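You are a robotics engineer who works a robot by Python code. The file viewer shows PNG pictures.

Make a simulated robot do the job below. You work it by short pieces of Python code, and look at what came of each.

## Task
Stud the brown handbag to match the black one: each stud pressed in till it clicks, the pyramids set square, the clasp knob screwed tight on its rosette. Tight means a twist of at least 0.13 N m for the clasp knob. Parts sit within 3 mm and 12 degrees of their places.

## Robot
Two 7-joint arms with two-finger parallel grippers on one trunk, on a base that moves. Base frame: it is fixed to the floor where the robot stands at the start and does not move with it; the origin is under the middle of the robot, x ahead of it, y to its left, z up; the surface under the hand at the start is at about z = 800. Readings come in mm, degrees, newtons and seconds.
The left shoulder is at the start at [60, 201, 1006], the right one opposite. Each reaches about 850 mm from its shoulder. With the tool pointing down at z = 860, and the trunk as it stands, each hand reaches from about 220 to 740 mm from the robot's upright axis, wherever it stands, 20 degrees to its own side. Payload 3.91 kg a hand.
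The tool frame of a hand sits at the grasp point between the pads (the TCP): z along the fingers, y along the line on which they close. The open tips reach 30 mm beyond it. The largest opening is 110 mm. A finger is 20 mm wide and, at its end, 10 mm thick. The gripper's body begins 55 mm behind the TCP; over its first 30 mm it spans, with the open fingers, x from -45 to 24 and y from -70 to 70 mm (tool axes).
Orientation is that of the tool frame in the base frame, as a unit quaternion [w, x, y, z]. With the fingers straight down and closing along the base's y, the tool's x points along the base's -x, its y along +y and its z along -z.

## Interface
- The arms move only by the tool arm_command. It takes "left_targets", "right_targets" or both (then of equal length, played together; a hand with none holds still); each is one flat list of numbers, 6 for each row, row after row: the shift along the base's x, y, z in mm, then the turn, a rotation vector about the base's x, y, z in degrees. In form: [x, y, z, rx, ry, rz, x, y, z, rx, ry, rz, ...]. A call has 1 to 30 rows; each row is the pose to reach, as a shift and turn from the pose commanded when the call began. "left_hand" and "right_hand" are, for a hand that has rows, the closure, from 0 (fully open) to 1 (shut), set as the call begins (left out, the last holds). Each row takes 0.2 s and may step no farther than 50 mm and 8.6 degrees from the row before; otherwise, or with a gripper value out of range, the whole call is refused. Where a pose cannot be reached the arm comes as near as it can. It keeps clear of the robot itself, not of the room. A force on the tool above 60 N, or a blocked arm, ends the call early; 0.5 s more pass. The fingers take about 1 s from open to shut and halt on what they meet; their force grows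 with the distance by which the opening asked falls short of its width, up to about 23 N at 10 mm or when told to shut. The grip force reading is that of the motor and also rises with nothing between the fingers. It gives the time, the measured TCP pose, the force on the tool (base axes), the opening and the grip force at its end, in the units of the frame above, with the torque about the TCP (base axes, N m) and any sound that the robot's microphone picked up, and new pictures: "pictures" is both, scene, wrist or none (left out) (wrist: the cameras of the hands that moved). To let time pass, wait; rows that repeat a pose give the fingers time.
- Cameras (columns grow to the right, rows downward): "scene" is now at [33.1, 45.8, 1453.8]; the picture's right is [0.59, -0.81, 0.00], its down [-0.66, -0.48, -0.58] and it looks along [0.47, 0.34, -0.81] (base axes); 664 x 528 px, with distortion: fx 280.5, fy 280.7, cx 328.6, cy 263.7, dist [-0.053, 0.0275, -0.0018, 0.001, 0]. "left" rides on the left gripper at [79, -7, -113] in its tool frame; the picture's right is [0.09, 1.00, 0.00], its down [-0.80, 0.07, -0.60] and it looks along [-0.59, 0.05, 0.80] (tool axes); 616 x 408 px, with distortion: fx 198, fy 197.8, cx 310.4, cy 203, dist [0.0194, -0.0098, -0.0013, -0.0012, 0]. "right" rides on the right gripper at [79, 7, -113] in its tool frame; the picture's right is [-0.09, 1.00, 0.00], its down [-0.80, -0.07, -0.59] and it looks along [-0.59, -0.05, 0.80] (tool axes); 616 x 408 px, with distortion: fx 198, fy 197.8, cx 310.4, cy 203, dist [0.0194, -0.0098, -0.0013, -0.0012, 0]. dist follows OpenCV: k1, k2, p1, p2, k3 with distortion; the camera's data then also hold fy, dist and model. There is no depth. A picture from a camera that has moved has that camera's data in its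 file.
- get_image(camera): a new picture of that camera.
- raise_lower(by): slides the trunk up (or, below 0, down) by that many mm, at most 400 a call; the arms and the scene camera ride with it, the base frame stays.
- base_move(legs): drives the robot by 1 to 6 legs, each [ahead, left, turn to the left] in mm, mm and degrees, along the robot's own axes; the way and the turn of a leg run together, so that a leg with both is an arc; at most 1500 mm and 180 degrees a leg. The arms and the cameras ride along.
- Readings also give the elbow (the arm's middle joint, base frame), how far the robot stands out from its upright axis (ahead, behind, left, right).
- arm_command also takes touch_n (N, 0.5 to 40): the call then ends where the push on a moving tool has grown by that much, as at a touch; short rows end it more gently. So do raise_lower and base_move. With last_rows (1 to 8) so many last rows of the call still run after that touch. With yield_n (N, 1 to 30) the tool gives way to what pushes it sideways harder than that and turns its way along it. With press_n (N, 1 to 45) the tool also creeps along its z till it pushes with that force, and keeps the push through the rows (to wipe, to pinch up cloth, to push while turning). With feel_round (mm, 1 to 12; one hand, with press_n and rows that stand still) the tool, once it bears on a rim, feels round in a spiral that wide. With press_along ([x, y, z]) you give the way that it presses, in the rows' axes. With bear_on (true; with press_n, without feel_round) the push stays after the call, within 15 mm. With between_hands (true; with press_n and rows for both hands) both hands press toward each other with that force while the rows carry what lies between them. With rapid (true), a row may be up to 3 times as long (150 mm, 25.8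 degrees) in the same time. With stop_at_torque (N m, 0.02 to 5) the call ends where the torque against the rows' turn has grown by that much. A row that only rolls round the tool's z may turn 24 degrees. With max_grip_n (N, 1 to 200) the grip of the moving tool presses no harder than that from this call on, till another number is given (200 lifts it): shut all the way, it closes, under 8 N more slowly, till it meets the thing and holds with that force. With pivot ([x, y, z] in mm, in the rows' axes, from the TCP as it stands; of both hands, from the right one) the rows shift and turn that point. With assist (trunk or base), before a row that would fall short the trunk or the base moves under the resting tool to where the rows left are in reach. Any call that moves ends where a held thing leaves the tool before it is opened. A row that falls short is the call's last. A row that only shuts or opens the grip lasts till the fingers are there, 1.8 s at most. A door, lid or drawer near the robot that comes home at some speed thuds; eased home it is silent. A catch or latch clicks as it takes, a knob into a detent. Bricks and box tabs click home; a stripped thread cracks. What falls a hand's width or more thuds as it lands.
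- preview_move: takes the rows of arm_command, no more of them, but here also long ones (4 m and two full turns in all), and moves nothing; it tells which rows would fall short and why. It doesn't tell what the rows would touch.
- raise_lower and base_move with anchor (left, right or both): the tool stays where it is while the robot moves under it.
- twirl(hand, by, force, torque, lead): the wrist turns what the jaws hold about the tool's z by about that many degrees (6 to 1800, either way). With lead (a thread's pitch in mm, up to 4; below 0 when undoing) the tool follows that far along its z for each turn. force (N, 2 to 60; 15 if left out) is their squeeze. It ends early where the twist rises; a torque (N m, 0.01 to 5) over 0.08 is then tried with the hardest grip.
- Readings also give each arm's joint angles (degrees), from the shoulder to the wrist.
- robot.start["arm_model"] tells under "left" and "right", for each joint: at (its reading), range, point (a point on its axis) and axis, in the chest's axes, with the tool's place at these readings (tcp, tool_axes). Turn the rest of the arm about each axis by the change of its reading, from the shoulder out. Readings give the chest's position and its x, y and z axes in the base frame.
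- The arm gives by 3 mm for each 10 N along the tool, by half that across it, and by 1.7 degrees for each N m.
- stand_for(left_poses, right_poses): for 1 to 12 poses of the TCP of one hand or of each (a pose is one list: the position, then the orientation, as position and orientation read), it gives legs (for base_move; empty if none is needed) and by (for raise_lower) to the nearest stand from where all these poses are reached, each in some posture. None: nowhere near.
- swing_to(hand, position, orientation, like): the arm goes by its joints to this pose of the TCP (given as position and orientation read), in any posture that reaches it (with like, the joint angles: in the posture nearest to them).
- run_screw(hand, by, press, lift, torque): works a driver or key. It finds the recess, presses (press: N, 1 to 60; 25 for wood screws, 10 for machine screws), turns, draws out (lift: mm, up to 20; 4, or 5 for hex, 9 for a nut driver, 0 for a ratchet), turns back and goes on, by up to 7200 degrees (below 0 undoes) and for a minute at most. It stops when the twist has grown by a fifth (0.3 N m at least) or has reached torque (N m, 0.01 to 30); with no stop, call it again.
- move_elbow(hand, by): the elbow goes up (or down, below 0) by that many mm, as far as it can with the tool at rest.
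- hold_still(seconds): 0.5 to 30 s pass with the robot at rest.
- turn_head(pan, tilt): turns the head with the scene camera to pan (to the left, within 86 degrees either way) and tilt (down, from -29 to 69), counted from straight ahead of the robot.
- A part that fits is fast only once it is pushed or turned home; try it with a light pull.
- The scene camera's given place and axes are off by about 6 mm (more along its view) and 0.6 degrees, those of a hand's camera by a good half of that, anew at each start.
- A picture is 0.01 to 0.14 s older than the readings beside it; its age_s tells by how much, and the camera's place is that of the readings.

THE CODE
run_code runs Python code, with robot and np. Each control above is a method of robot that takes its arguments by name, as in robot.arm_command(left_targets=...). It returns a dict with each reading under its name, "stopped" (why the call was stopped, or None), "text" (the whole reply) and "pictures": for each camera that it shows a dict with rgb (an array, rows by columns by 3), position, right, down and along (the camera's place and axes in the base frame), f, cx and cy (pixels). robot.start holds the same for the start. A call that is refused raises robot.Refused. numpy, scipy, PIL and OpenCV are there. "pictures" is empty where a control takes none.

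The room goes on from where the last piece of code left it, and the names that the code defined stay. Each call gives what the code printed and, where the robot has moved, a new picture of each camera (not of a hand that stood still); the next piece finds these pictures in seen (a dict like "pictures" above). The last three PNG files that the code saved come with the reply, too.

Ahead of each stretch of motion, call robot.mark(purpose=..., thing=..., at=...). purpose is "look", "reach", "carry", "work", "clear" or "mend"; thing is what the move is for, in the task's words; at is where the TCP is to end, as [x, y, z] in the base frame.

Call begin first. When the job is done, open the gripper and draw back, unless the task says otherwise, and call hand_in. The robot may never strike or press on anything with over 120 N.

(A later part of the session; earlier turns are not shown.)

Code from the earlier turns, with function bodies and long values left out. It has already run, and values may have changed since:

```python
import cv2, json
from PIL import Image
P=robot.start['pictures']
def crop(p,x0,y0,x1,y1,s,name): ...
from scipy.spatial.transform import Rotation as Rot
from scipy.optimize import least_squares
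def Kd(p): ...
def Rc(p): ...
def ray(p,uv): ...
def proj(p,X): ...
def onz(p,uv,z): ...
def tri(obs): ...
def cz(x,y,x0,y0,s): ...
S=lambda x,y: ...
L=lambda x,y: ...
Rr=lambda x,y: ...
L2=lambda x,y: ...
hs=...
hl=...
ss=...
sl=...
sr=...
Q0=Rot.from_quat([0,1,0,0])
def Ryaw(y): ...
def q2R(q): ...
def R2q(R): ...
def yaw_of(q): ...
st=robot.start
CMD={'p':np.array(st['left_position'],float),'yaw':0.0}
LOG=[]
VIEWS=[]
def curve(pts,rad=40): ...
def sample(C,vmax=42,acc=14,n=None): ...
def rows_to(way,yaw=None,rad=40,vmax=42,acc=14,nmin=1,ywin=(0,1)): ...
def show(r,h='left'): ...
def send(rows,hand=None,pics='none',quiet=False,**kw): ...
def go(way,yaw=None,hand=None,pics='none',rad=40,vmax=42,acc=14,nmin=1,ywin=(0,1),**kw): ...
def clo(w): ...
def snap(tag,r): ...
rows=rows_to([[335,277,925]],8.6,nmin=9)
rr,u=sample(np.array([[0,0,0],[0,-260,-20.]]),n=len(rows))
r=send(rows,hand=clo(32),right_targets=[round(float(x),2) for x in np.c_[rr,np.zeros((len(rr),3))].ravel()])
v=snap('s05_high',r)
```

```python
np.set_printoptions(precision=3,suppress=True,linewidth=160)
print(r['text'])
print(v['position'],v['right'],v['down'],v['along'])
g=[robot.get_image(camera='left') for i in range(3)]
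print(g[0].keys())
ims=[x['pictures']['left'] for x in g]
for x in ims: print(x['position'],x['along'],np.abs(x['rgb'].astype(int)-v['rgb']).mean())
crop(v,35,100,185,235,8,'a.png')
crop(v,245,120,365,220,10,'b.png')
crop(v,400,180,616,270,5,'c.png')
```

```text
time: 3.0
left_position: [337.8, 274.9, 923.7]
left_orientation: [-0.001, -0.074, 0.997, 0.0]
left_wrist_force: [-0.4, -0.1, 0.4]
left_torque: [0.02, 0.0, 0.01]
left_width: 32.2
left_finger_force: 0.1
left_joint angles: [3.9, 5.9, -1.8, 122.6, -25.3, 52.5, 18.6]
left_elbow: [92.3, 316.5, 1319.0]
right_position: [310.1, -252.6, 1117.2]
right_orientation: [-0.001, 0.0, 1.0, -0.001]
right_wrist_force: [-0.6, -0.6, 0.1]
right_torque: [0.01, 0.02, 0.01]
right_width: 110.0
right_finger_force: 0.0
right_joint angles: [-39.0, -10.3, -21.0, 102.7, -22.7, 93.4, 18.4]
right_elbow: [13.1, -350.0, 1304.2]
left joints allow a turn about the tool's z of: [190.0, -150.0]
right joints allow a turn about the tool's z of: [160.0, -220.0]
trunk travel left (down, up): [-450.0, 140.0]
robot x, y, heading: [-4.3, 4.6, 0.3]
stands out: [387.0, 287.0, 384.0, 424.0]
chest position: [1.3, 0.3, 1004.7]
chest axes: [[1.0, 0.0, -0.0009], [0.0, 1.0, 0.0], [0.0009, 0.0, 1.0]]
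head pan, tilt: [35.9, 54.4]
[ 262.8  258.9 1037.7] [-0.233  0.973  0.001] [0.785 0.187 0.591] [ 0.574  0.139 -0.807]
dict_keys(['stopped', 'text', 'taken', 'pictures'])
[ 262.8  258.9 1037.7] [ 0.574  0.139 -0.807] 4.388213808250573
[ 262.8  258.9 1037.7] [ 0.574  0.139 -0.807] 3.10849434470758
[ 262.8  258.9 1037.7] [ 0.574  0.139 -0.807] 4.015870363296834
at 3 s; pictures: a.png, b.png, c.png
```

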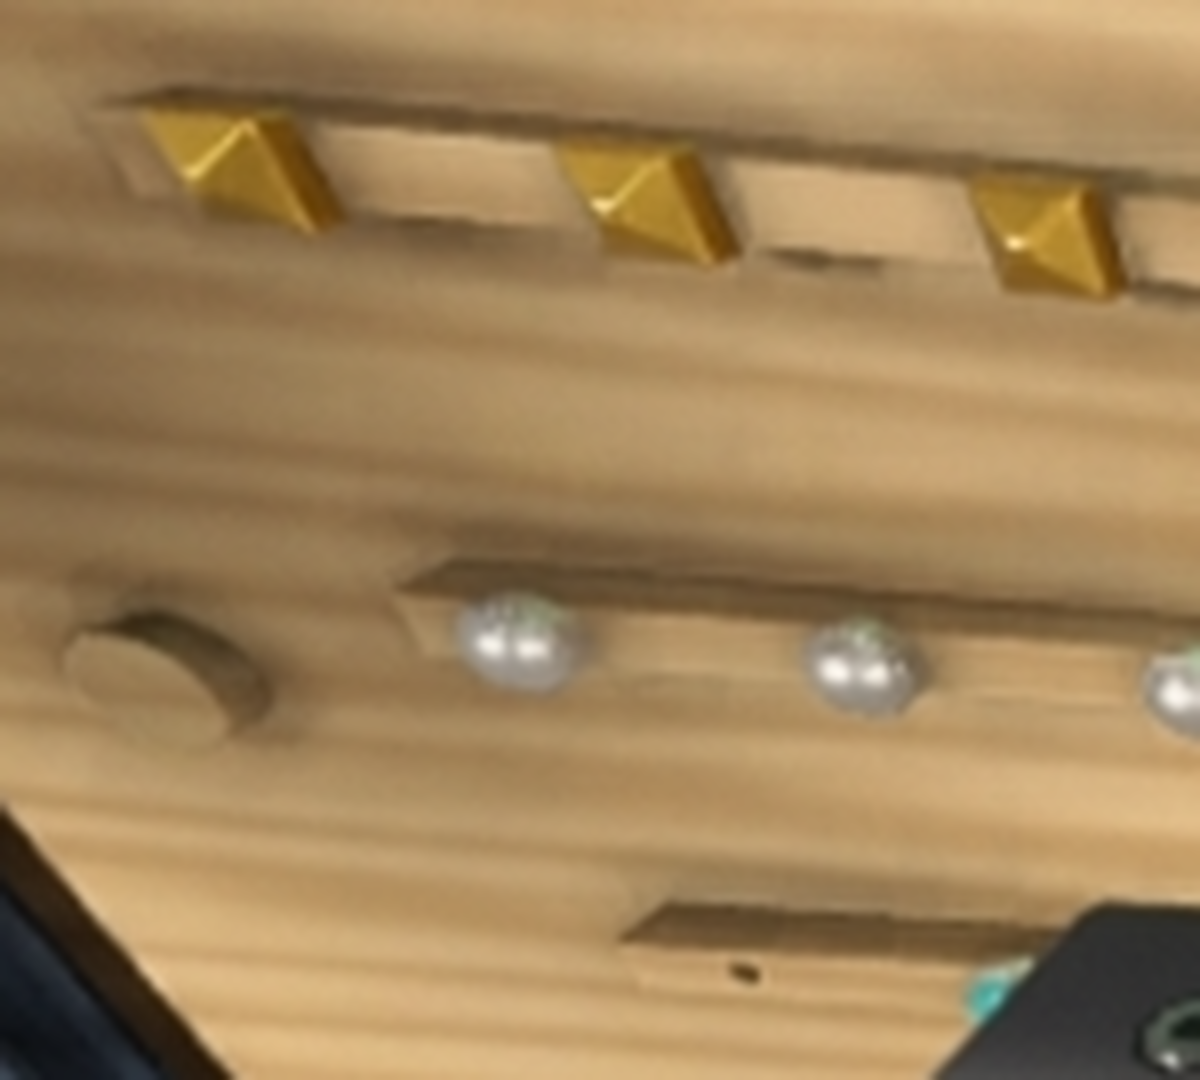

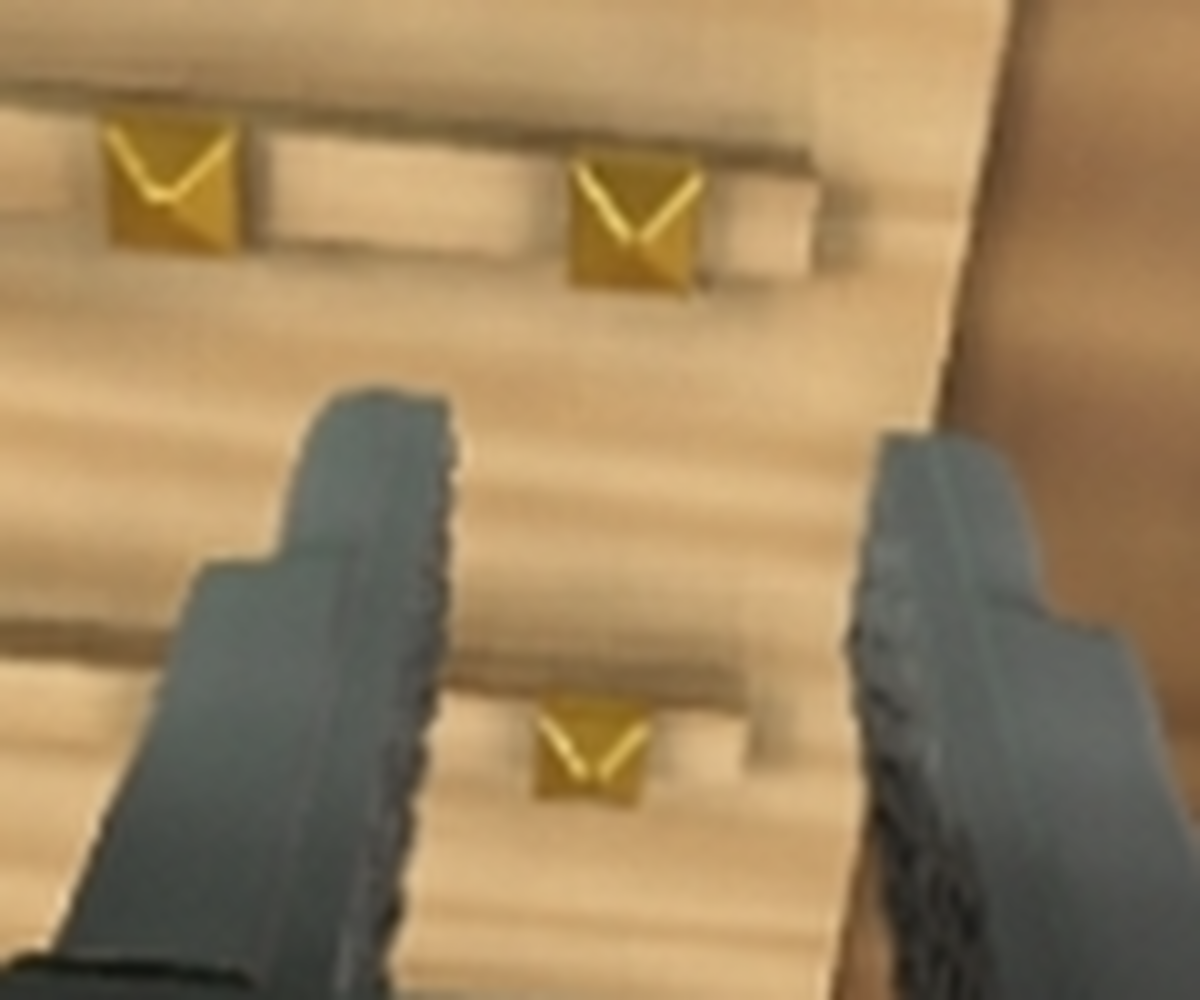

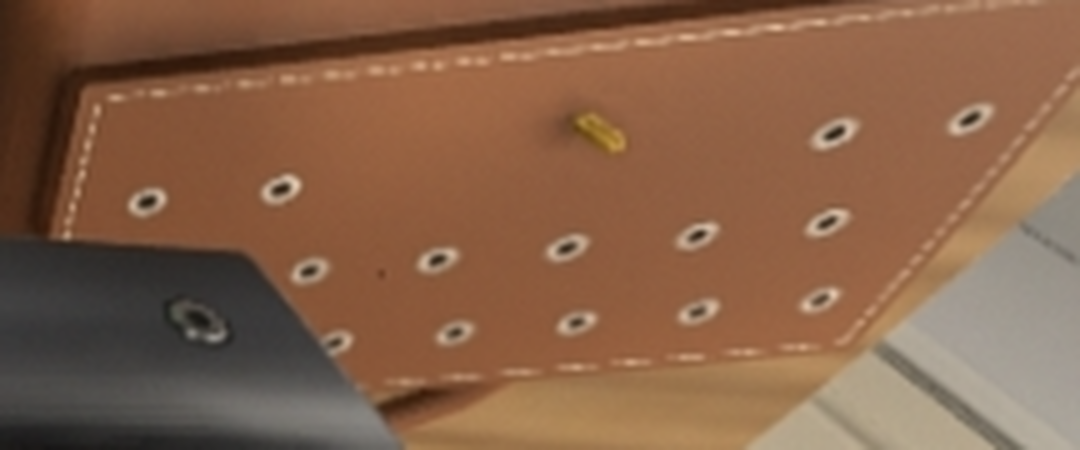

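```python
def snap(tag,r,n=4):
    ps=[robot.get_image(camera='left')['pictures']['left'] for i in range(n)]
    p=dict(ps[-1]); F=np.mean([x['rgb'].astype(float) for x in ps],0); p['F']=F; p['rgb']=np.clip(F+0.5,0,255).astype(np.uint8)
    p['tag']=tag; p['cam']='left'; p['tcp']=np.array(r['left_position']); p['q']=r['left_orientation']; p['cmd']=CMD['p'].copy(); p['cyaw']=CMD['yaw']; p['w']=r['left_width']; p['j']=r['left_joint angles']; p['chest']=r['chest position']; p['chax']=r['chest axes']
    VIEWS.append(p); return p
VIEWS.clear()
v0=dict(P['left']); v0.update(F=v0['rgb'].astype(float),tag='start',cam='left',tcp=np.array(st['left_position']),q=st['left_orientation'],cmd=np.array(st['left_position']),cyaw=0,w=110,j=st['left_joint angles'],chest=st['chest position'],chax=st['chest axes']); VIEWS.append(v0)
v1=snap('s05_high',r,6)
from scipy.spatial import ConvexHull
from scipy import ndimage as ndi
def rectify(p,c,yaw,half,res):
    n=int(round(2*half/res))+1; g=np.linspace(-half,half,n)
    A,B=np.meshgrid(g,g)  # A: along row (y-like), B: x-like
    ex=np.array([np.cos(np.radians(yaw)),np.sin(np.radians(yaw)),0]); ey=np.array([-ex[1],ex[0],0])
    X=np.array(c)+A[...,None]*ey+B[...,None]*ex
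    uv=proj(p,X.reshape(-1,3)).reshape(n,n,2).astype(np.float32)
    return cv2.remap(p['F'].astype(np.float32),uv[...,0],uv[...,1],cv2.INTER_CUBIC),A,B,ex,ey
def sig(x): return 1/(1+np.exp(-np.clip(x,-30,30)))
def fit_hole(p,X):
    # returns pixel of ring centre, quality
    uv0=proj(p,X)[0]; Jm=np.array([proj(p,X+np.array(d))[0]-uv0 for d in ([1,0,0],[0,1,0])]).T
    Ji=np.linalg.inv(Jm); R=int(np.ceil(9*np.abs(Jm).sum(1).max()))+2
    u0,v0_=int(round(uv0[0])),int(round(uv0[1]))
    if u0-R<0 or v0_-R<0 or u0+R>=p['F'].shape[1] or v0_+R>=p['F'].shape[0]: return None,9,None
    U,V=np.meshgrid(np.arange(u0-R,u0+R+1),np.arange(v0_-R,v0_+R+1))
    I=p['F'][V,U]@np.array([0.2,0.5,0.3])
    def model(c,ro,ri,s):
        D=np.stack([U-c[0],V-c[1]],-1); W=D@Ji.T; rr=np.linalg.norm(W,axis=-1)+1e-6
        gm=np.linalg.norm((W/rr[...,None])@Ji,axis=-1)+1e-6
        return sig((ro-rr)/gm/s),sig((ri-rr)/gm/s),rr
    best=None
    for du in np.arange(-R/2.,R/2.+.1,1):
        for dv in np.arange(-R/2.,R/2.+.1,1):
            a,b,rr=model(uv0+[du,dv],4.3,1.8,0.4); t=a-1.6*b; m=rr<7
            sc=np.corrcoef(t[m],I[m])[0,1]
            if best is None or sc>best[0]: best=(sc,uv0+[du,dv],m)
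    m=best[2]
    def res(x):
        a,b,_=model(x[:2],x[2],x[3],0.4); M=np.c_[np.ones(m.sum()),a[m],b[m]]
        return M@np.linalg.lstsq(M,I[m],rcond=None)[0]-I[m]
    o=least_squares(res,np.r_[best[1],4.3,1.8],bounds=([-1e3,-1e3,3,1.2],[1e3,1e3,6,2.8]))
    return o.x[:2],np.std(o.fun)/np.std(I[m]),o.x[2:]
HN=['A%d'%i for i in range(7)]+['B%d'%i for i in range(6)]+['C%d'%i for i in range(4)]
hl0=dict(zip(HN,[L(*a) for k in 'ABC' for a in hl[k]]))
OBS={}
OBS[0]={}
for k in HN:
    X=onz(v0,hl0[k],852)[0]; uv,q,d=fit_hole(v0,X); print(k,X,uv-hl0[k],round(q,2),d)
    if k!='A3': OBS[0][k]=uv
h1={'A2':(455,333),'A3':(577,323),'A4':(699,312),'A5':(819,300),'B0':(310,271),'B1':(438,260),'B2':(567,248),'B3':(697,236),'B4':(827,222),'C0':(147,202),'C1':(281,189),'C2':(834,133),'C3':(970,118)}
for k,a in h1.items(): print(k,onz(v1,cz(*a,400,180,5),852)[0])
```

```text
A0 [448.939 470.549 852.   ] [-0.03   0.113] 0.16 [3.766 2.8  ]
A1 [437.24  500.658 852.   ] [0.02  0.019] 0.25 [3.55 2.8 ]
A2 [425.813 531.053 852.   ] [-0.118  0.1  ] 0.15 [4.033 2.394]
A3 [414.07  560.909 852.   ] [0.006 0.073] 0.58 [3.564 2.8  ]
A4 [402.625 590.962 852.   ] [0.027 0.02 ] 0.2 [4.305 2.287]
A5 [391.189 620.791 852.   ] [0.059 0.048] 0.23 [4.427 2.007]
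A6 [379.699 651.218 852.   ] [-0.005  0.054] 0.2 [4.316 2.242]
B0 [414.133 474.557 852.   ] [-0.019 -0.084] 0.25 [3.56 2.8 ]
B1 [402.545 504.441 852.   ] [0.033 0.039] 0.14 [4.131 2.147]
B2 [390.945 534.695 852.   ] [-0.024 -0.048] 0.15 [3.854 2.8  ]
B3 [379.399 564.69  852.   ] [-0.042 -0.037] 0.1 [4.199 1.991]
B4 [367.896 594.665 852.   ] [0.038 0.057] 0.19 [4.348 2.25 ]
B5 [356.39  625.126 852.   ] [-0.155 -0.068] 0.15 [4.345 2.222]
C0 [390.774 448.551 852.   ] [-0.14  -0.127] 0.24 [3.672 2.8  ]
C1 [379.111 478.459 852.   ] [-0.071  0.043] 0.15 [4.218 2.154]
C2 [332.909 598.661 852.   ] [-0.083 -0.036] 0.2 [4.392 2.07 ]
C3 [321.352 628.834 852.   ] [-0.111  0.024] 0.14 [4.373 2.093]
A2 [409.367 549.555 852.   ]
A3 [398.302 579.208 852.   ]
A4 [387.091 608.552 852.   ]
A5 [375.827 637.338 852.   ]
B0 [397.805 494.699 852.   ]
B1 [386.724 524.199 852.   ]
B2 [375.493 553.378 852.   ]
B3 [364.375 582.749 852.   ]
B4 [352.798 611.788 852.   ]
C0 [386.356 439.672 852.   ]
C1 [375.063 468.991 852.   ]
C2 [329.937 585.858 852.   ]
C3 [318.598 615.1   852.   ]
at 3 s; pictures: none, as the robot has not moved
```

```python
h1={ (k[0]+str(int(k[1])+1) if k[0] in 'AB' else k):a for k,a in h1.items()}
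OBS[1]={}
for k,a in h1.items():
    uv,q,d=fit_hole(v1,onz(v1,cz(*a,400,180,5),842)[0]); OBS[1][k]=uv
    print(k,round(q,2),*tri([(v0,OBS[0].get(k,hl0[k])),(v1,uv)]))
# stud models: points relative to the centre of the underside
def model_pts(kind,yaw=8.6,d=None):
    d=d or DIM[kind]
    if kind=='G':
        a,h1_,h2=d; Pm=np.array([[sx*a,sy*a,z] for sx in(-1,1) for sy in(-1,1) for z in(0,h1_)]+[[0,0,h1_+h2]])
        return Rot.from_euler('z',yaw,degrees=True).apply(Pm)
    a,h1_,h2=d; t=np.linspace(0,2*np.pi,32,endpoint=False)
    rings=[(a,0),(a,h1_)]+[(a*np.cos(s),h1_+h2*np.sin(s)) for s in np.linspace(0.2,1.5,7)]
    return np.vstack([np.c_[rr*np.cos(t),rr*np.sin(t),np.full(32,z)] for rr,z in rings])
DIM={'G':(7,4,5),'S':(7,4,4),'T':(7,4,4)}
def feat(F,kind):
    R_,G_,B_=F[...,0],F[...,1],F[...,2]
    if kind=='G': return (G_-B_)/(G_+5)
    return -(R_-B_)/(R_+B_+5)
def sdf(poly,U,V):
    e=ConvexHull(poly).equations
    return (U[...,None]*e[:,0]+V[...,None]*e[:,1]+e[:,2]).max(-1)
KIND={}
for j in range(6): KIND['s0%d'%j]='G'
for j in range(5): KIND['s1%d'%j]='S'
KIND['s15']='G'; KIND['s25']='S'
for j in range(1,5): KIND['s2%d'%j]='T'
fig=[]
for (vv,box) in [(v1,(40,100,340,230))]:
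    x0,y0,x1,y1=box
    for kk in 'GS':
        f=feat(vv['F'],kk)[y0:y1,x0:x1]; lo,hi=np.percentile(f,[1,99.8])
        print(kk,lo,hi,np.median(f))
        fig.append(cv2.resize(np.clip((f-lo)/(hi-lo)*255,0,255).astype(np.uint8),None,fx=4,fy=4,interpolation=cv2.INTER_NEAREST))
Image.fromarray(np.vstack(fig)).save('a.png')
crop(v1,35,100,185,235,8,'b.png')
```

```text
A3 0.15 [418.262 566.033 841.356] [array([ 0.1, -0.3]), array([-0.3,  0.3])]
A4 0.2 [406.395 597.03  841.521] [array([ 0.2, -0.3]), array([-0.3,  0.3])]
A5 0.25 [394.665 627.959 841.424] [array([ 0.2, -0.3]), array([-0.3,  0.3])]
A6 0.17 [382.823 659.409 841.243] [array([ 0.2, -0.3]), array([-0.4,  0.3])]
B1 0.15 [406.197 507.795 841.503] [array([ 0.2, -0.4]), array([-0.3,  0.4])]
B2 0.21 [394.171 538.793 841.617] [array([ 0.1, -0.3]), array([-0.3,  0.3])]
B3 0.2 [382.271 569.694 841.641] [array([ 0.2, -0.3]), array([-0.3,  0.3])]
B4 0.28 [370.559 600.875 841.54 ] [array([ 0.2, -0.3]), array([-0.4,  0.3])]
B5 0.28 [358.54  631.933 841.485] [array([ 0.2, -0.3]), array([-0.4,  0.3])]
C0 0.13 [393.837 449.744 841.593] [array([ 0.1, -0.3]), array([-0.3,  0.4])]
C1 0.19 [382.08  480.761 841.554] [array([ 0.2, -0.4]), array([-0.3,  0.4])]
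C2 0.24 [334.367 604.858 841.321] [array([ 0.2, -0.4]), array([-0.4,  0.4])]
C3 0.16 [322.54  636.1   841.207] [array([ 0.2, -0.4]), array([-0.4,  0.4])]
G -0.006116395564811208 0.7512320943424393 0.29779058597502406
S -0.5951726248802668 0.10993144208037868 -0.27171152869476894
at 3 s; pictures: a.png, b.png
```

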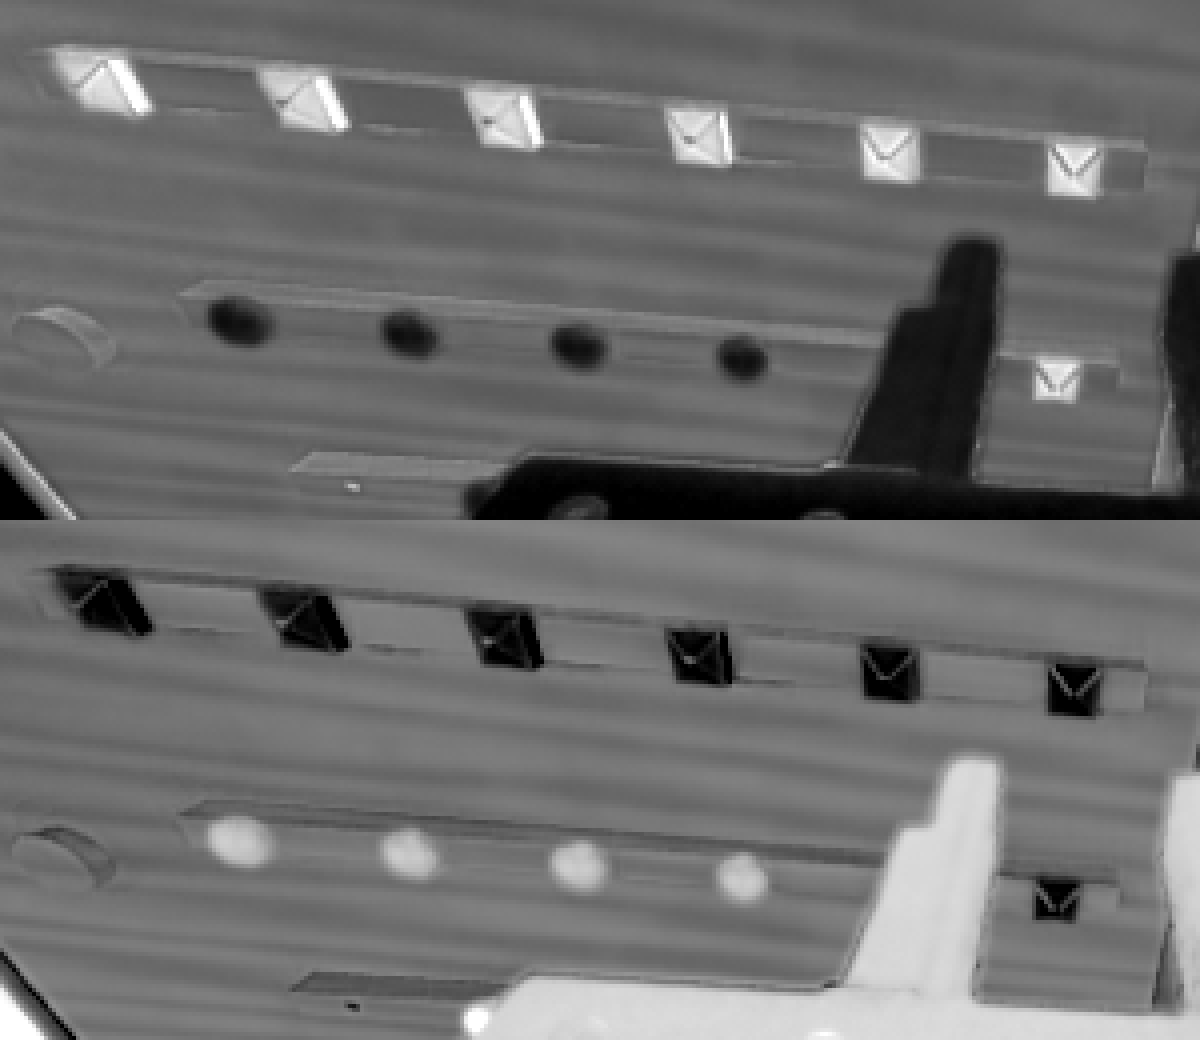

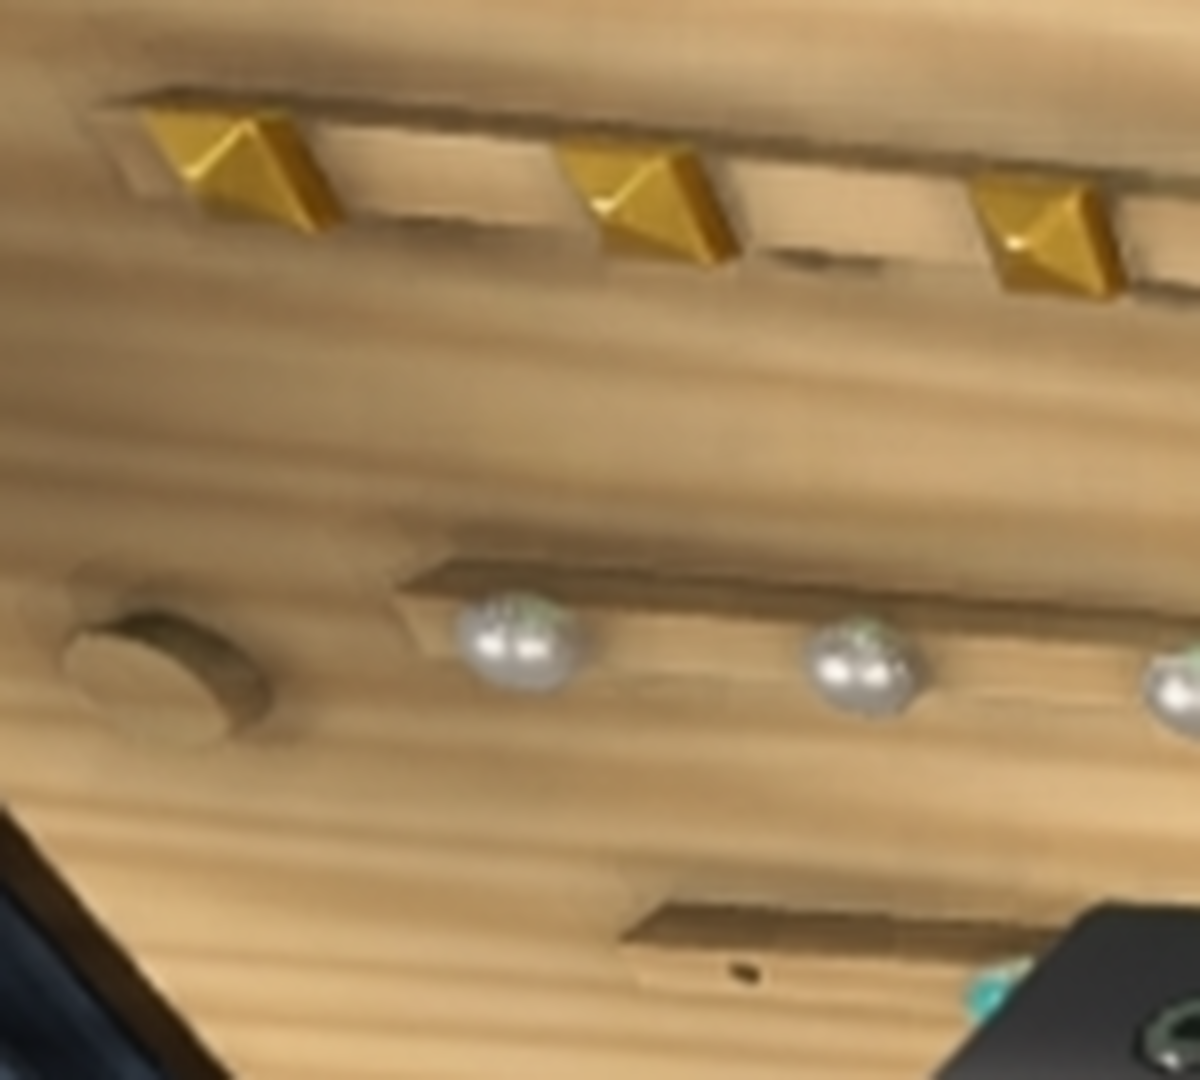

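```python
def stud_setup(p,kind,X,yaw,search=5,mask=None):
    M=model_pts(kind,yaw); poly=proj(p,X+M); c=proj(p,X)[0]
    lo=np.floor(poly.min(0)).astype(int)-search-3; hi=np.ceil(poly.max(0)).astype(int)+search+4
    H,W=p['F'].shape[:2]
    if lo[0]<0 or lo[1]<0 or hi[0]>W or hi[1]>H: return None
    U,V=np.meshgrid(np.arange(lo[0],hi[0]),np.arange(lo[1],hi[1]))
    f=feat(p['F'][V,U],kind)
    if kind=='G':
        f=np.clip(f,0.30,0.64)
    else: f=np.clip(f,-0.45,-0.02)
    ok=np.ones(f.shape,bool) if mask is None else ~mask[V,U]
    best=None; d0=sdf(poly,U,V)
    for du in range(-search,search+1):
        for dv in range(-search,search+1):
            d=np.roll(d0,(dv,du),(0,1)); m=(d<2.5)&ok
            if m.sum()<30: continue
            a=sig(-d/0.45)[m]
            if a.std()<0.1 or f[m].std()<1e-4: continue
            sc=np.corrcoef(a,f[m])[0,1]
            if best is None or sc>best[0]: best=(sc,du,dv,m)
    if best is None: return None
    return U,V,f,best,c
def stud_res(p,kind,X,yaw,S_,off,d=None,grow=0):
    U,V,f,best,c=S_; m=best[3]
    poly=proj(p,X+model_pts(kind,yaw,d))+off
    a=sig(-(sdf(poly,U[m],V[m])-grow)/0.4); M=np.c_[np.ones(len(a)),a]
    k=np.linalg.lstsq(M,f[m],rcond=None)[0]
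    return (M@k-f[m])/0.3
def fit_stud(p,kind,X,yaw=8.6,search=5,mask=None,fityaw=False):
    X=np.array(X,float); S_=stud_setup(p,kind,X,yaw,search,mask)
    if S_ is None: return None
    x0=[S_[3][1],S_[3][2],0]+([0] if fityaw else [])
    o=least_squares(lambda x:stud_res(p,kind,X,yaw+(x[3]*10 if fityaw else 0),S_,x[:2],None,x[2]),np.array(x0,float)+0.01,loss='soft_l1',f_scale=0.12,diff_step=None)
    return dict(uv=S_[4]+o.x[:2],grow=o.x[2],rms=float(np.std(o.fun)),corr=S_[3][0],yaw=yaw+(o.x[3]*10 if fityaw else 0))
def gripmask(p):
    F=p['F']; s=(F[...,0]-F[...,2])/(F[...,0]+F[...,2]+5)
    m=(s<0.08)&(F.mean(-1)<135)
    m=ndi.binary_opening(m,np.ones((3,3)))
    lab,n=ndi.label(m); m=lab==lab[300,310]
    return ndi.binary_dilation(ndi.binary_fill_holes(m),iterations=1)
W={}
for i in range(3):
    for j in range(6):
        k='s%d%d'%(i,j)
        if k in KIND and sl[i][j]:
            W[k]=onz(v0,L2(*sl[i][j]),817)[0]-[0,0,4]
for vi,vv in enumerate((v0,v1)):
    vv['mask']=gripmask(vv)
    for k in W:
        uv=proj(vv,W[k])[0]
        if vv['mask'][int(uv[1]),int(uv[0])]: continue
        o=fit_stud(vv,KIND[k],W[k],mask=vv['mask'],fityaw=KIND[k]=='G')
        print(vi,k,KIND[k],o['uv']-uv,{a:round(float(b),2) for a,b in o.items() if a!='uv'})
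        if o['corr']>0.8: OBS[vi][k]=o['uv']
for k in W:
    if k in OBS[0] and k in OBS[1]: print(k,*tri([(v0,OBS[0][k]),(v1,OBS[1][k])]))
```

```text
0 s00 G [-0.565  0.28 ] {'grow': -0.02, 'rms': 0.13, 'corr': 0.94, 'yaw': 8.91}
0 s01 G [-0.771  0.182] {'grow': -0.04, 'rms': 0.13, 'corr': 0.95, 'yaw': 9.08}
0 s02 G [-0.627  0.184] {'grow': 0.05, 'rms': 0.15, 'corr': 0.92, 'yaw': 7.75}
0 s03 G [-0.52   0.393] {'grow': 0.24, 'rms': 0.2, 'corr': 0.8, 'yaw': 9.04}
0 s04 G [-0.442  0.597] {'grow': 0.25, 'rms': 0.2, 'corr': 0.8, 'yaw': 9.11}
0 s05 G [-0.202  0.462] {'grow': 0.33, 'rms': 0.19, 'corr': 0.82, 'yaw': 7.12}
0 s10 S [-0.831  0.581] {'grow': 0.03, 'rms': 0.08, 'corr': 0.93, 'yaw': 8.6}
0 s11 S [-1.342  0.36 ] {'grow': -0.19, 'rms': 0.09, 'corr': 0.91, 'yaw': 8.6}
0 s12 S [-0.491  0.141] {'grow': 0.17, 'rms': 0.09, 'corr': 0.93, 'yaw': 8.6}
0 s13 S [-0.335  0.203] {'grow': 0.23, 'rms': 0.06, 'corr': 0.96, 'yaw': 8.6}
0 s14 S [-0.488  0.341] {'grow': 0.39, 'rms': 0.06, 'corr': 0.94, 'yaw': 8.6}
0 s15 G [-0.332  0.306] {'grow': 0.02, 'rms': 0.12, 'corr': 0.93, 'yaw': 7.63}
0 s21 T [-0.896  0.773] {'grow': 0.84, 'rms': 0.07, 'corr': 0.89, 'yaw': 8.6}
0 s22 T [-0.628  0.725] {'grow': 0.88, 'rms': 0.08, 'corr': 0.86, 'yaw': 8.6}
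0 s25 S [-0.39   0.578] {'grow': 0.37, 'rms': 0.1, 'corr': 0.91, 'yaw': 8.6}
1 s00 G [-0.388 -0.219] {'grow': 0.16, 'rms': 0.13, 'corr': 0.94, 'yaw': 6.73}
1 s01 G [ 0.124 -0.008] {'grow': 0.07, 'rms': 0.14, 'corr': 0.94, 'yaw': 7.3}
1 s02 G [0.647 0.001] {'grow': 0.19, 'rms': 0.14, 'corr': 0.94, 'yaw': 8.01}
1 s03 G [0.846 0.399] {'grow': 0.06, 'rms': 0.14, 'corr': 0.93, 'yaw': 8.76}
1 s04 G [1.155 0.422] {'grow': 0.16, 'rms': 0.13, 'corr': 0.93, 'yaw': 7.48}
1 s05 G [1.994 0.285] {'grow': 0.17, 'rms': 0.17, 'corr': 0.9, 'yaw': 8.4}
1 s10 S [-0.165  1.324] {'grow': 0.15, 'rms': 0.09, 'corr': 0.94, 'yaw': 8.6}
1 s11 S [-0.155  1.483] {'grow': -0.28, 'rms': 0.08, 'corr': 0.94, 'yaw': 8.6}
1 s12 S [0.953 1.079] {'grow': -0.01, 'rms': 0.08, 'corr': 0.96, 'yaw': 8.6}
1 s13 S [1.187 1.443] {'grow': -0.05, 'rms': 0.08, 'corr': 0.94, 'yaw': 8.6}
1 s15 G [1.591 0.458] {'grow': 0.19, 'rms': 0.16, 'corr': 0.88, 'yaw': 7.05}
s00 [377.105  17.38  810.764] [array([ 0.3, -0. ]), array([-0.4,  0. ])]
s01 [368.304  71.409 814.161] [array([ 0.4, -0.2]), array([-0.6,  0.2])]
s02 [360.321 123.021 815.681] [array([ 0.3, -0.3]), array([-0.5,  0.4])]
s03 [352.496 173.788 816.802] [array([ 0.2, -0.3]), array([-0.4,  0.4])]
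s04 [344.971 223.881 817.13 ] [array([ 0.2, -0.5]), array([-0.4,  0.6])]
s05 [337.278 273.869 817.841] [array([ 0.1, -0.5]), array([-0.4,  0.7])]
s10 [445.492  32.547 816.853] [array([ 0.3, -0.1]), array([-0.4,  0.1])]
s11 [436.112  84.535 819.676] [array([ 0.3, -0.1]), array([-0.5,  0.2])]
s12 [428.89  134.225 818.544] [array([ 0.2, -0.1]), array([-0.3,  0.2])]
s13 [421.117 184.598 819.298] [array([ 0.1, -0.1]), array([-0.1,  0.1])]
s15 [406.879 284.079 817.586] [array([ 0.2, -0.4]), array([-0.4,  0.5])]
at 3 s; pictures: none, as the robot has not moved
```

```python
def mount_of(p):
    Rt=q2R(p['q']).as_matrix(); return Rt.T@(np.array(p['position'])-p['tcp']), Rt.T@Rc(p)
for vv in VIEWS: print(*mount_of(vv),sep='\n')
RM0=mount_of(v0)[1]; TM0=np.array([79,-7,-113.])
def toolcam(p,t=None,R=None):
    q=dict(p); t=TM0 if t is None else t; R=RM0 if R is None else R
    q.update(position=t,right=R[:,0],down=R[:,1],along=R[:,2]); return q
def overlay(p,box,s,name,polys=(),pts=(),gamma=1.0):
    x0,y0,x1,y1=box
    im=np.clip(p['F'][y0:y1,x0:x1],0,255); im=255*(im/255)**gamma
    im=cv2.resize(im.astype(np.uint8),None,fx=s,fy=s,interpolation=cv2.INTER_LANCZOS4)
    T=lambda uv:np.round(((np.array(uv)-[x0,y0]+0.5)*s-0.5)).astype(np.int32)
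    for pl in polys: cv2.polylines(im,[T(pl)],True,(255,0,0),1)
    for q in pts: cv2.drawMarker(im,tuple(int(a) for a in T(q)),(0,0,255),cv2.MARKER_CROSS,9,1)
    if name: Image.fromarray(im).save(name)
    return im
def fpoly(c,w): return [proj(c,[[10,s*w/2,30],[-10,s*w/2,30],[-10,s*w/2,-20],[10,s*w/2,-20]]) for s in(-1,1)]
overlay(v1,(260,150,360,230),12,'a.png',fpoly(toolcam(v1),32.2),gamma=0.7)
a=overlay(v0,(195,145,255,220),10,None,fpoly(toolcam(v0),110),gamma=0.7); b=overlay(v0,(365,155,425,230),10,None,fpoly(toolcam(v0),110),gamma=0.7)
Image.fromarray(np.hstack([a,b])).save('b.png')
```

```text
[  76.3   -5.7 -114.8]
[[ 0.088 -0.801 -0.592]
 [ 0.996  0.071  0.052]
 [ 0.    -0.594  0.804]]
[  76.768   -4.735 -113.848]
[[ 0.087 -0.803 -0.59 ]
 [ 0.996  0.07   0.052]
 [-0.001 -0.592  0.806]]
at 3 s; pictures: a.png, b.png
```

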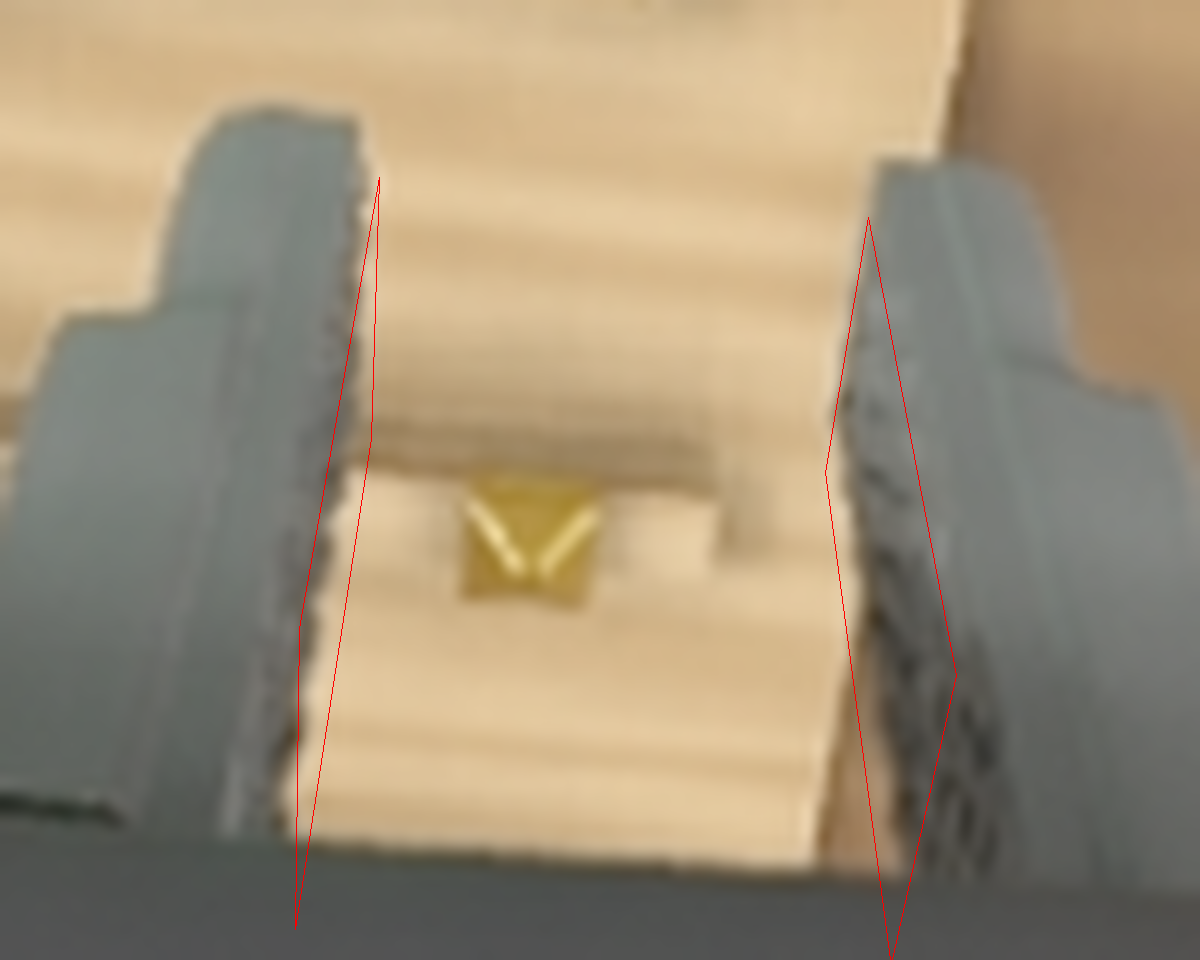

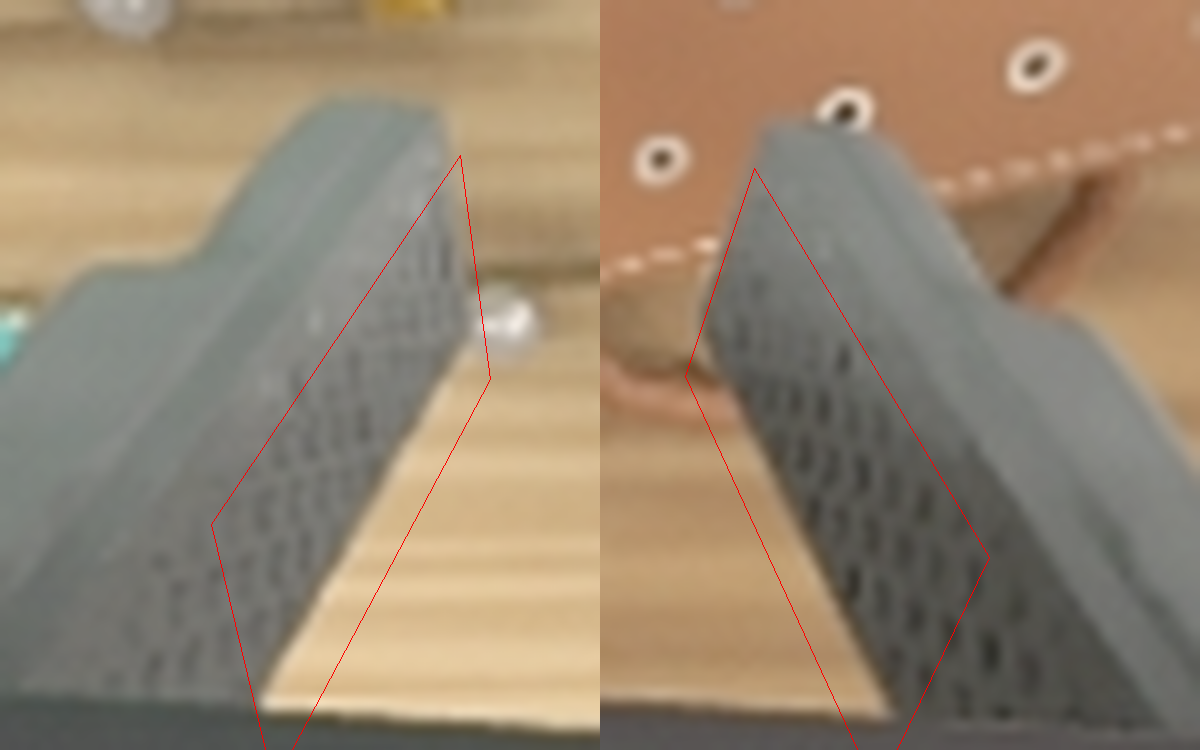

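```python
FING=[]  # (pixel, tool point)
for (x,y),Xt in [((358,118),(10,-16,30)),((356,375),(-10,-16,30)),((876,160),(10,16,30)),((836,412),(-10,16,30))]: FING.append((cz(x,y,260,150,12),np.array(Xt,float)))
for (x,y),Xt in [((440,103),(10,-55,30)),((470,332),(-10,-55,30))]: FING.append((cz(x,y,195,145,10),np.array(Xt,float)))
for (x,y),Xt in [((162,122),(10,55,30)),((100,328),(-10,55,30))]: FING.append((cz(x,y,365,155,10),np.array(Xt,float)))
TMg=np.array([76.5,-5.2,-114.3])
def fastproj(Xc):
    x=Xc[:,0]/Xc[:,2]; y=Xc[:,1]/Xc[:,2]; k1,k2,p1,p2,_=v0['dist']; r2=x*x+y*y; k=1+k1*r2+k2*r2*r2
    return np.c_[198*(x*k+2*p1*x*y+p2*(r2+2*x*x))+310.4,197.8*(y*k+p1*(r2+2*y*y)+2*p2*x*y)+203]
def hole_local(k,p,q):
    i=int(k[1])
    if k[0]=='A': return np.array([q,(i-3)*p,0])
    if k[0]=='B': return np.array([0,(i-2.5)*p,0])
    return np.array([-q,[-3,-2,2,3][i]*p,0])
def rz(a): a=np.radians(a); return np.array([[np.cos(a),-np.sin(a),0],[np.sin(a),np.cos(a),0],[0,0,1]])
def layout(g):
    bx,by,bz,byaw,p,q,sx,sy,sz,syaw,sp,sq=g[:12]
    Wd={k:np.array([bx,by,bz])+rz(byaw)@hole_local(k,p,q) for k in HN}
    for i in range(3):
        for j in range(6): Wd['s%d%d'%(i,j)]=np.array([sx,sy,sz])+rz(syaw)@np.array([(i-1)*sq,(j-2.5)*sp,0])
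    return Wd
G0=np.array([388,554,841.5,21,33.2,31,425,160,817,8.6,50,70.])
def tool_meas(p):
    # tool pose from the readings (mean of TCP reading and camera reading)
    Rt=Rc(p)@RM0.T
    return 0.5*(p['tcp']+np.array(p['position'])-Rt@TMg),Rt
SIGP=np.array([.5,.5,.5]); SIGR=0.08
def BA(idx,verbose=True,x0=None):
    meas=[tool_meas(VIEWS[i]) for i in idx]
    keys=[list(OBS[i]) for i in idx]; uvs=[np.array([OBS[i][k] for k in ks]).reshape(-1,2) for i,ks in zip(idx,keys)]
    sg=[np.array([0.1 if k in HN else (0.25 if KIND.get(k,'G')=='G' else 0.35) for k in ks])[:,None] for ks in keys]
    fu=np.array([f[0] for f in FING]); fx=np.array([f[1] for f in FING])
    def unpack(x):
        return TMg+x[12:15],Rot.from_rotvec(np.radians(x[15:18])).as_matrix()@RM0
    def res(x,parts=False):
        Wd=layout(x); tm,Rm=unpack(x); out=[x[12:15]/3,x[15:18]/0.35,((fastproj((fx-tm)@Rm)-fu)/0.5).ravel()]
        for n,(t,Rt) in enumerate(meas):
            e=x[18+6*n:24+6*n]; t2=t+e[:3]; R2=Rot.from_rotvec(np.radians(e[3:])).as_matrix()@Rt
            X=np.array([Wd[k] for k in keys[n]]).reshape(-1,3)
            out+=[e[:3]/SIGP,e[3:]/SIGR,((fastproj((X-(t2+R2@tm))@(R2@Rm))-uvs[n])/sg[n]).ravel()]
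        return out if parts else np.concatenate(out)
    x0=np.r_[G0,np.zeros(6+6*len(idx))]
    o=least_squares(res,x0,loss='soft_l1',f_scale=2.0)
    x=o.x; sd=np.sqrt(np.diag(np.linalg.inv(o.jac.T@o.jac)))
    if verbose:
        print('layout',x[:12]); print('sd    ',sd[:12]); print('mount',TMg+x[12:15],x[15:18],'sd',sd[12:18])
        pr=res(x,True); print('finger res px',pr[2]*0.5)
        for n,i in enumerate(idx): print(i,VIEWS[i]['tag'],'e',x[18+6*n:24+6*n],'n',len(keys[n]),'rms sig %.2f'%np.sqrt(np.mean(pr[5+3*n]**2)))
    return x,unpack(x)
x,(TM,RM)=BA([0,1]); GL=x[:12]; W=layout(GL)
```

```text
layout [389.809 553.465 839.498  20.899  33.26   32.149 426.186 159.482 816.559   8.406  50.122  69.822]
sd     [0.986 0.952 1.155 0.179 0.131 0.128 1.037 0.922 1.399 0.186 0.247 0.343]
mount [  73.361   -6.511 -112.52 ] [-0.08   0.325 -0.007] sd [0.396 0.387 0.547 0.082 0.105 0.174]
finger res px [ 1.083 -0.462  0.582  0.814 -0.679 -0.561 -0.986  0.641 -0.078 -0.326  0.087  0.146  0.394 -0.498 -0.513  0.577]
0 start e [ 0.192 -0.074  0.07   0.005  0.069 -0.009] n 31 rms sig 0.71
1 s05_high e [-0.192  0.074 -0.07   0.005 -0.038  0.021] n 24 rms sig 0.85
at 3 s; pictures: none, as the robot has not moved
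```

```python
def BA(idx,verbose=True):
    meas=[tool_meas(VIEWS[i]) for i in idx]
    keys=[list(OBS[i]) for i in idx]; uvs=[np.array([OBS[i][k] for k in ks]).reshape(-1,2) for i,ks in zip(idx,keys)]
    sg=[np.array([0.1 if k in HN else (0.25 if KIND.get(k,'G')=='G' else 0.35) for k in ks])[:,None] for ks in keys]
    fu=np.array([f[0] for f in FING]); fx=np.array([f[1] for f in FING]); N0=20
    def unpack(x):
        return TMg+x[12:15],Rot.from_rotvec(np.radians(x[15:18])).as_matrix()@RM0
    def res(x,parts=False):
        Wd=layout(x); tm,Rm=unpack(x); f2=fx+np.sign(fx)*[x[18],x[19],0]
        out=[x[12:15]/3,np.r_[x[15:18]/0.35,x[18:20]/0.7],((fastproj((f2-tm)@Rm)-fu)/0.4).ravel()]
        for n,(t,Rt) in enumerate(meas):
            e=x[N0+6*n:N0+6+6*n]; t2=t+e[:3]; R2=Rot.from_rotvec(np.radians(e[3:])).as_matrix()@Rt
            X=np.array([Wd[k] for k in keys[n]]).reshape(-1,3)
            out+=[e[:3]/SIGP,e[3:]/SIGR,((fastproj((X-(t2+R2@tm))@(R2@Rm))-uvs[n])/sg[n]).ravel()]
        return out if parts else np.concatenate(out)
    x0=np.r_[G0,np.zeros(8+6*len(idx))]
    o=least_squares(res,x0,loss='soft_l1',f_scale=2.0)
    x=o.x; sd=np.sqrt(np.diag(np.linalg.inv(o.jac.T@o.jac)))
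    for n,i in enumerate(idx):
        e=x[N0+6*n:N0+6+6*n]; VIEWS[i]['T']=meas[n][0]+e[:3]; VIEWS[i]['R']=Rot.from_rotvec(np.radians(e[3:])).as_matrix()@meas[n][1]
    if verbose:
        print('layout',x[:12]); print('sd    ',sd[:12]); print('mount',TMg+x[12:15],x[15:18],'finger',x[18:20],'sd',sd[12:20])
        pr=res(x,True); print('finger res px',pr[2]*0.4)
        for n,i in enumerate(idx): print(i,VIEWS[i]['tag'],'e',x[N0+6*n:N0+6+6*n],'n',len(keys[n]),'rms sig %.2f'%np.sqrt(np.mean(pr[5+3*n]**2)),'T-cmd',VIEWS[i]['T']-VIEWS[i]['cmd'])
    return x,unpack(x)
def cam(p,T=None,R=None):
    if T is None: T,R=(p['T'],p['R']) if 'T' in p else tool_meas(p)
    q=dict(p); Rw=R@RM; q.update(position=T+R@TM,right=Rw[:,0],down=Rw[:,1],along=Rw[:,2]); return q
x,(TM,RM)=BA([0,1]); GL=x[:12]; W=layout(GL)
TAKEN=set(); FILLED={}
def observe(vi,verbose=False,maxd=230,skip=()):
    p=VIEWS[vi]; p['mask']=gripmask(p); c=cam(p); O={}
    H_,W_=p['mask'].shape
    def clear(X,rad):
        uv=proj(c,X+np.array([[0,0,0],[rad,0,0],[-rad,0,0],[0,rad,0],[0,-rad,0]])); u=np.round(uv).astype(int)
        if ((X-c['position'])@c['along'])<20 or (u<3).any() or (u[:,0]>W_-4).any() or (u[:,1]>H_-4).any(): return False
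        return not p['mask'][u[:,1],u[:,0]].any()
    for k in W:
        if k in skip or np.linalg.norm((W[k]-c['position'])[:2])>maxd: continue
        if k in HN:
            if k in FILLED or not clear(W[k],6.5): continue
            uv,q,d=fit_hole(c,W[k])
            if uv is None: continue
            if verbose: print(k,uv-proj(c,W[k])[0],round(q,2),d)
            if q<0.33: O[k]=uv
        elif k in KIND and k not in TAKEN and clear(W[k]+[0,0,3],8):
            o=fit_stud(c,KIND[k],W[k],GL[9],search=4,mask=p['mask'])
            if o is None: continue
            if verbose: print(k,o['uv']-proj(c,W[k])[0],{a:round(float(b),2) for a,b in o.items() if a!='uv'})
            if o['corr']>0.8: O[k]=o['uv']
    OBS[vi]=O
off=v1['T']-v1['cmd']; print(W['s05'],off)
tgt=W['s05']+[0,0,30+22]-off
robot.mark(purpose='reach',thing='gold pyramid stud',at=[float(a) for a in W['s05']+[0,0,31]])
r=go([tgt],8.4,hand=clo(28))
v2=snap('s05_low',r); observe(2,True,300)
x,(TM,RM)=BA([0,1,2]); GL=x[:12]; W=layout(GL)
c=cam(v2); print(v2['T'],W['s05'])
overlay(v2,(250,120,370,220),10,'a.png',fpoly(toolcam(v2,TM,RM),28)+[proj(c,W['s05']+model_pts('G'))[[1,3,7,5]]])
```

```text
layout [388.889 553.383 841.543  20.883  33.278  32.165 425.177 159.171 818.601   8.39   50.152  69.86 ]
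sd     [0.949 0.945 1.293 0.154 0.131 0.128 1.046 0.915 1.512 0.161 0.248 0.344]
mount [  74.394   -6.587 -114.728] [-0.078  0.335  0.011] finger [-0.322  0.869] sd [0.511 0.345 0.826 0.082 0.105 0.146 0.14  0.232]
finger res px [ 0.267 -0.041 -0.141  0.192  0.026 -0.032 -0.157  0.133 -0.035  0.189 -0.009 -0.426  0.276 -0.055 -0.297  0.018]
0 start e [ 0.233 -0.105  0.102  0.003  0.063 -0.008] n 31 rms sig 0.71 T-cmd [ 0.333 -0.355  0.352]
1 s05_high e [-0.233  0.105 -0.102  0.006 -0.041  0.023] n 24 rms sig 0.85 T-cmd [ 2.25  -1.781 -1.724]
[337.77  273.015 818.601] [ 2.25  -1.781 -1.724]
cmd [335.52  274.797 872.326] 8.4
t 4.3 stop None pos [336.7, 272.6, 872.9] yaw 8.49 q [-0.002, -0.074, 0.997, 0.0] F [-0.2, -0.1, -0.2] T [-0.03, 0.01, 0.01] w 28.0 ff 0.1
    ["left joints allow a turn about the tool's z of: [200.0, -240.0]"]
B1 [-0.572  1.169] 0.32 [4.478 2.319]
C1 [-0.679  1.235] 0.24 [4.368 2.411]
s01 [-0.404  2.282] {'grow': -0.22, 'rms': 0.16, 'corr': 0.92, 'yaw': 8.39}
s02 [-0.516  2.22 ] {'grow': -0.3, 'rms': 0.14, 'corr': 0.94, 'yaw': 8.39}
s03 [-0.963  1.871] {'grow': -0.2, 'rms': 0.13, 'corr': 0.95, 'yaw': 8.39}
s04 [-1.227  1.736] {'grow': -0.15, 'rms': 0.11, 'corr': 0.96, 'yaw': 8.39}
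s05 [-1.192  1.585] {'grow': -0.19, 'rms': 0.15, 'corr': 0.92, 'yaw': 8.39}
s10 [-1.929  3.15 ] {'grow': -0.84, 'rms': 0.12, 'corr': 0.9, 'yaw': 8.39}
s11 [-1.639  2.691] {'grow': -0.56, 'rms': 0.1, 'corr': 0.92, 'yaw': 8.39}
s12 [-1.523  2.269] {'grow': -0.62, 'rms': 0.1, 'corr': 0.93, 'yaw': 8.39}
layout [388.506 553.117 841.974  20.976  33.271  32.114 425.556 159.563 819.039   8.532  50.007  69.751]
sd     [0.938 0.89  1.124 0.154 0.113 0.112 0.945 0.719 1.287 0.158 0.218 0.301]
mount [  73.87    -6.958 -114.847] [-0.16   0.514 -0.102] finger [-0.345  0.844] sd [0.518 0.328 0.832 0.073 0.11  0.148 0.14  0.234]
finger res px [ 0.337 -0.065 -0.126  0.167  0.046 -0.007 -0.17   0.146 -0.036  0.095 -0.081 -0.503  0.258  0.027 -0.32   0.074]
0 start e [ 0.623 -0.503  0.326 -0.029  0.01   0.018] n 31 rms sig 0.69 T-cmd [ 0.723 -0.753  0.576]
1 s05_high e [ 0.156  0.046  0.094 -0.016 -0.154  0.049] n 24 rms sig 0.85 T-cmd [ 2.639 -1.84  -1.529]
2 s05_low e [-0.934  0.441 -0.441  0.047  0.222 -0.03 ] n 10 rms sig 1.18 T-cmd [-0.027 -2.347  0.013]
[335.493 272.45  872.339] [338.029 272.85  819.039]
at 4 s; pictures: scene, left, a.png
```

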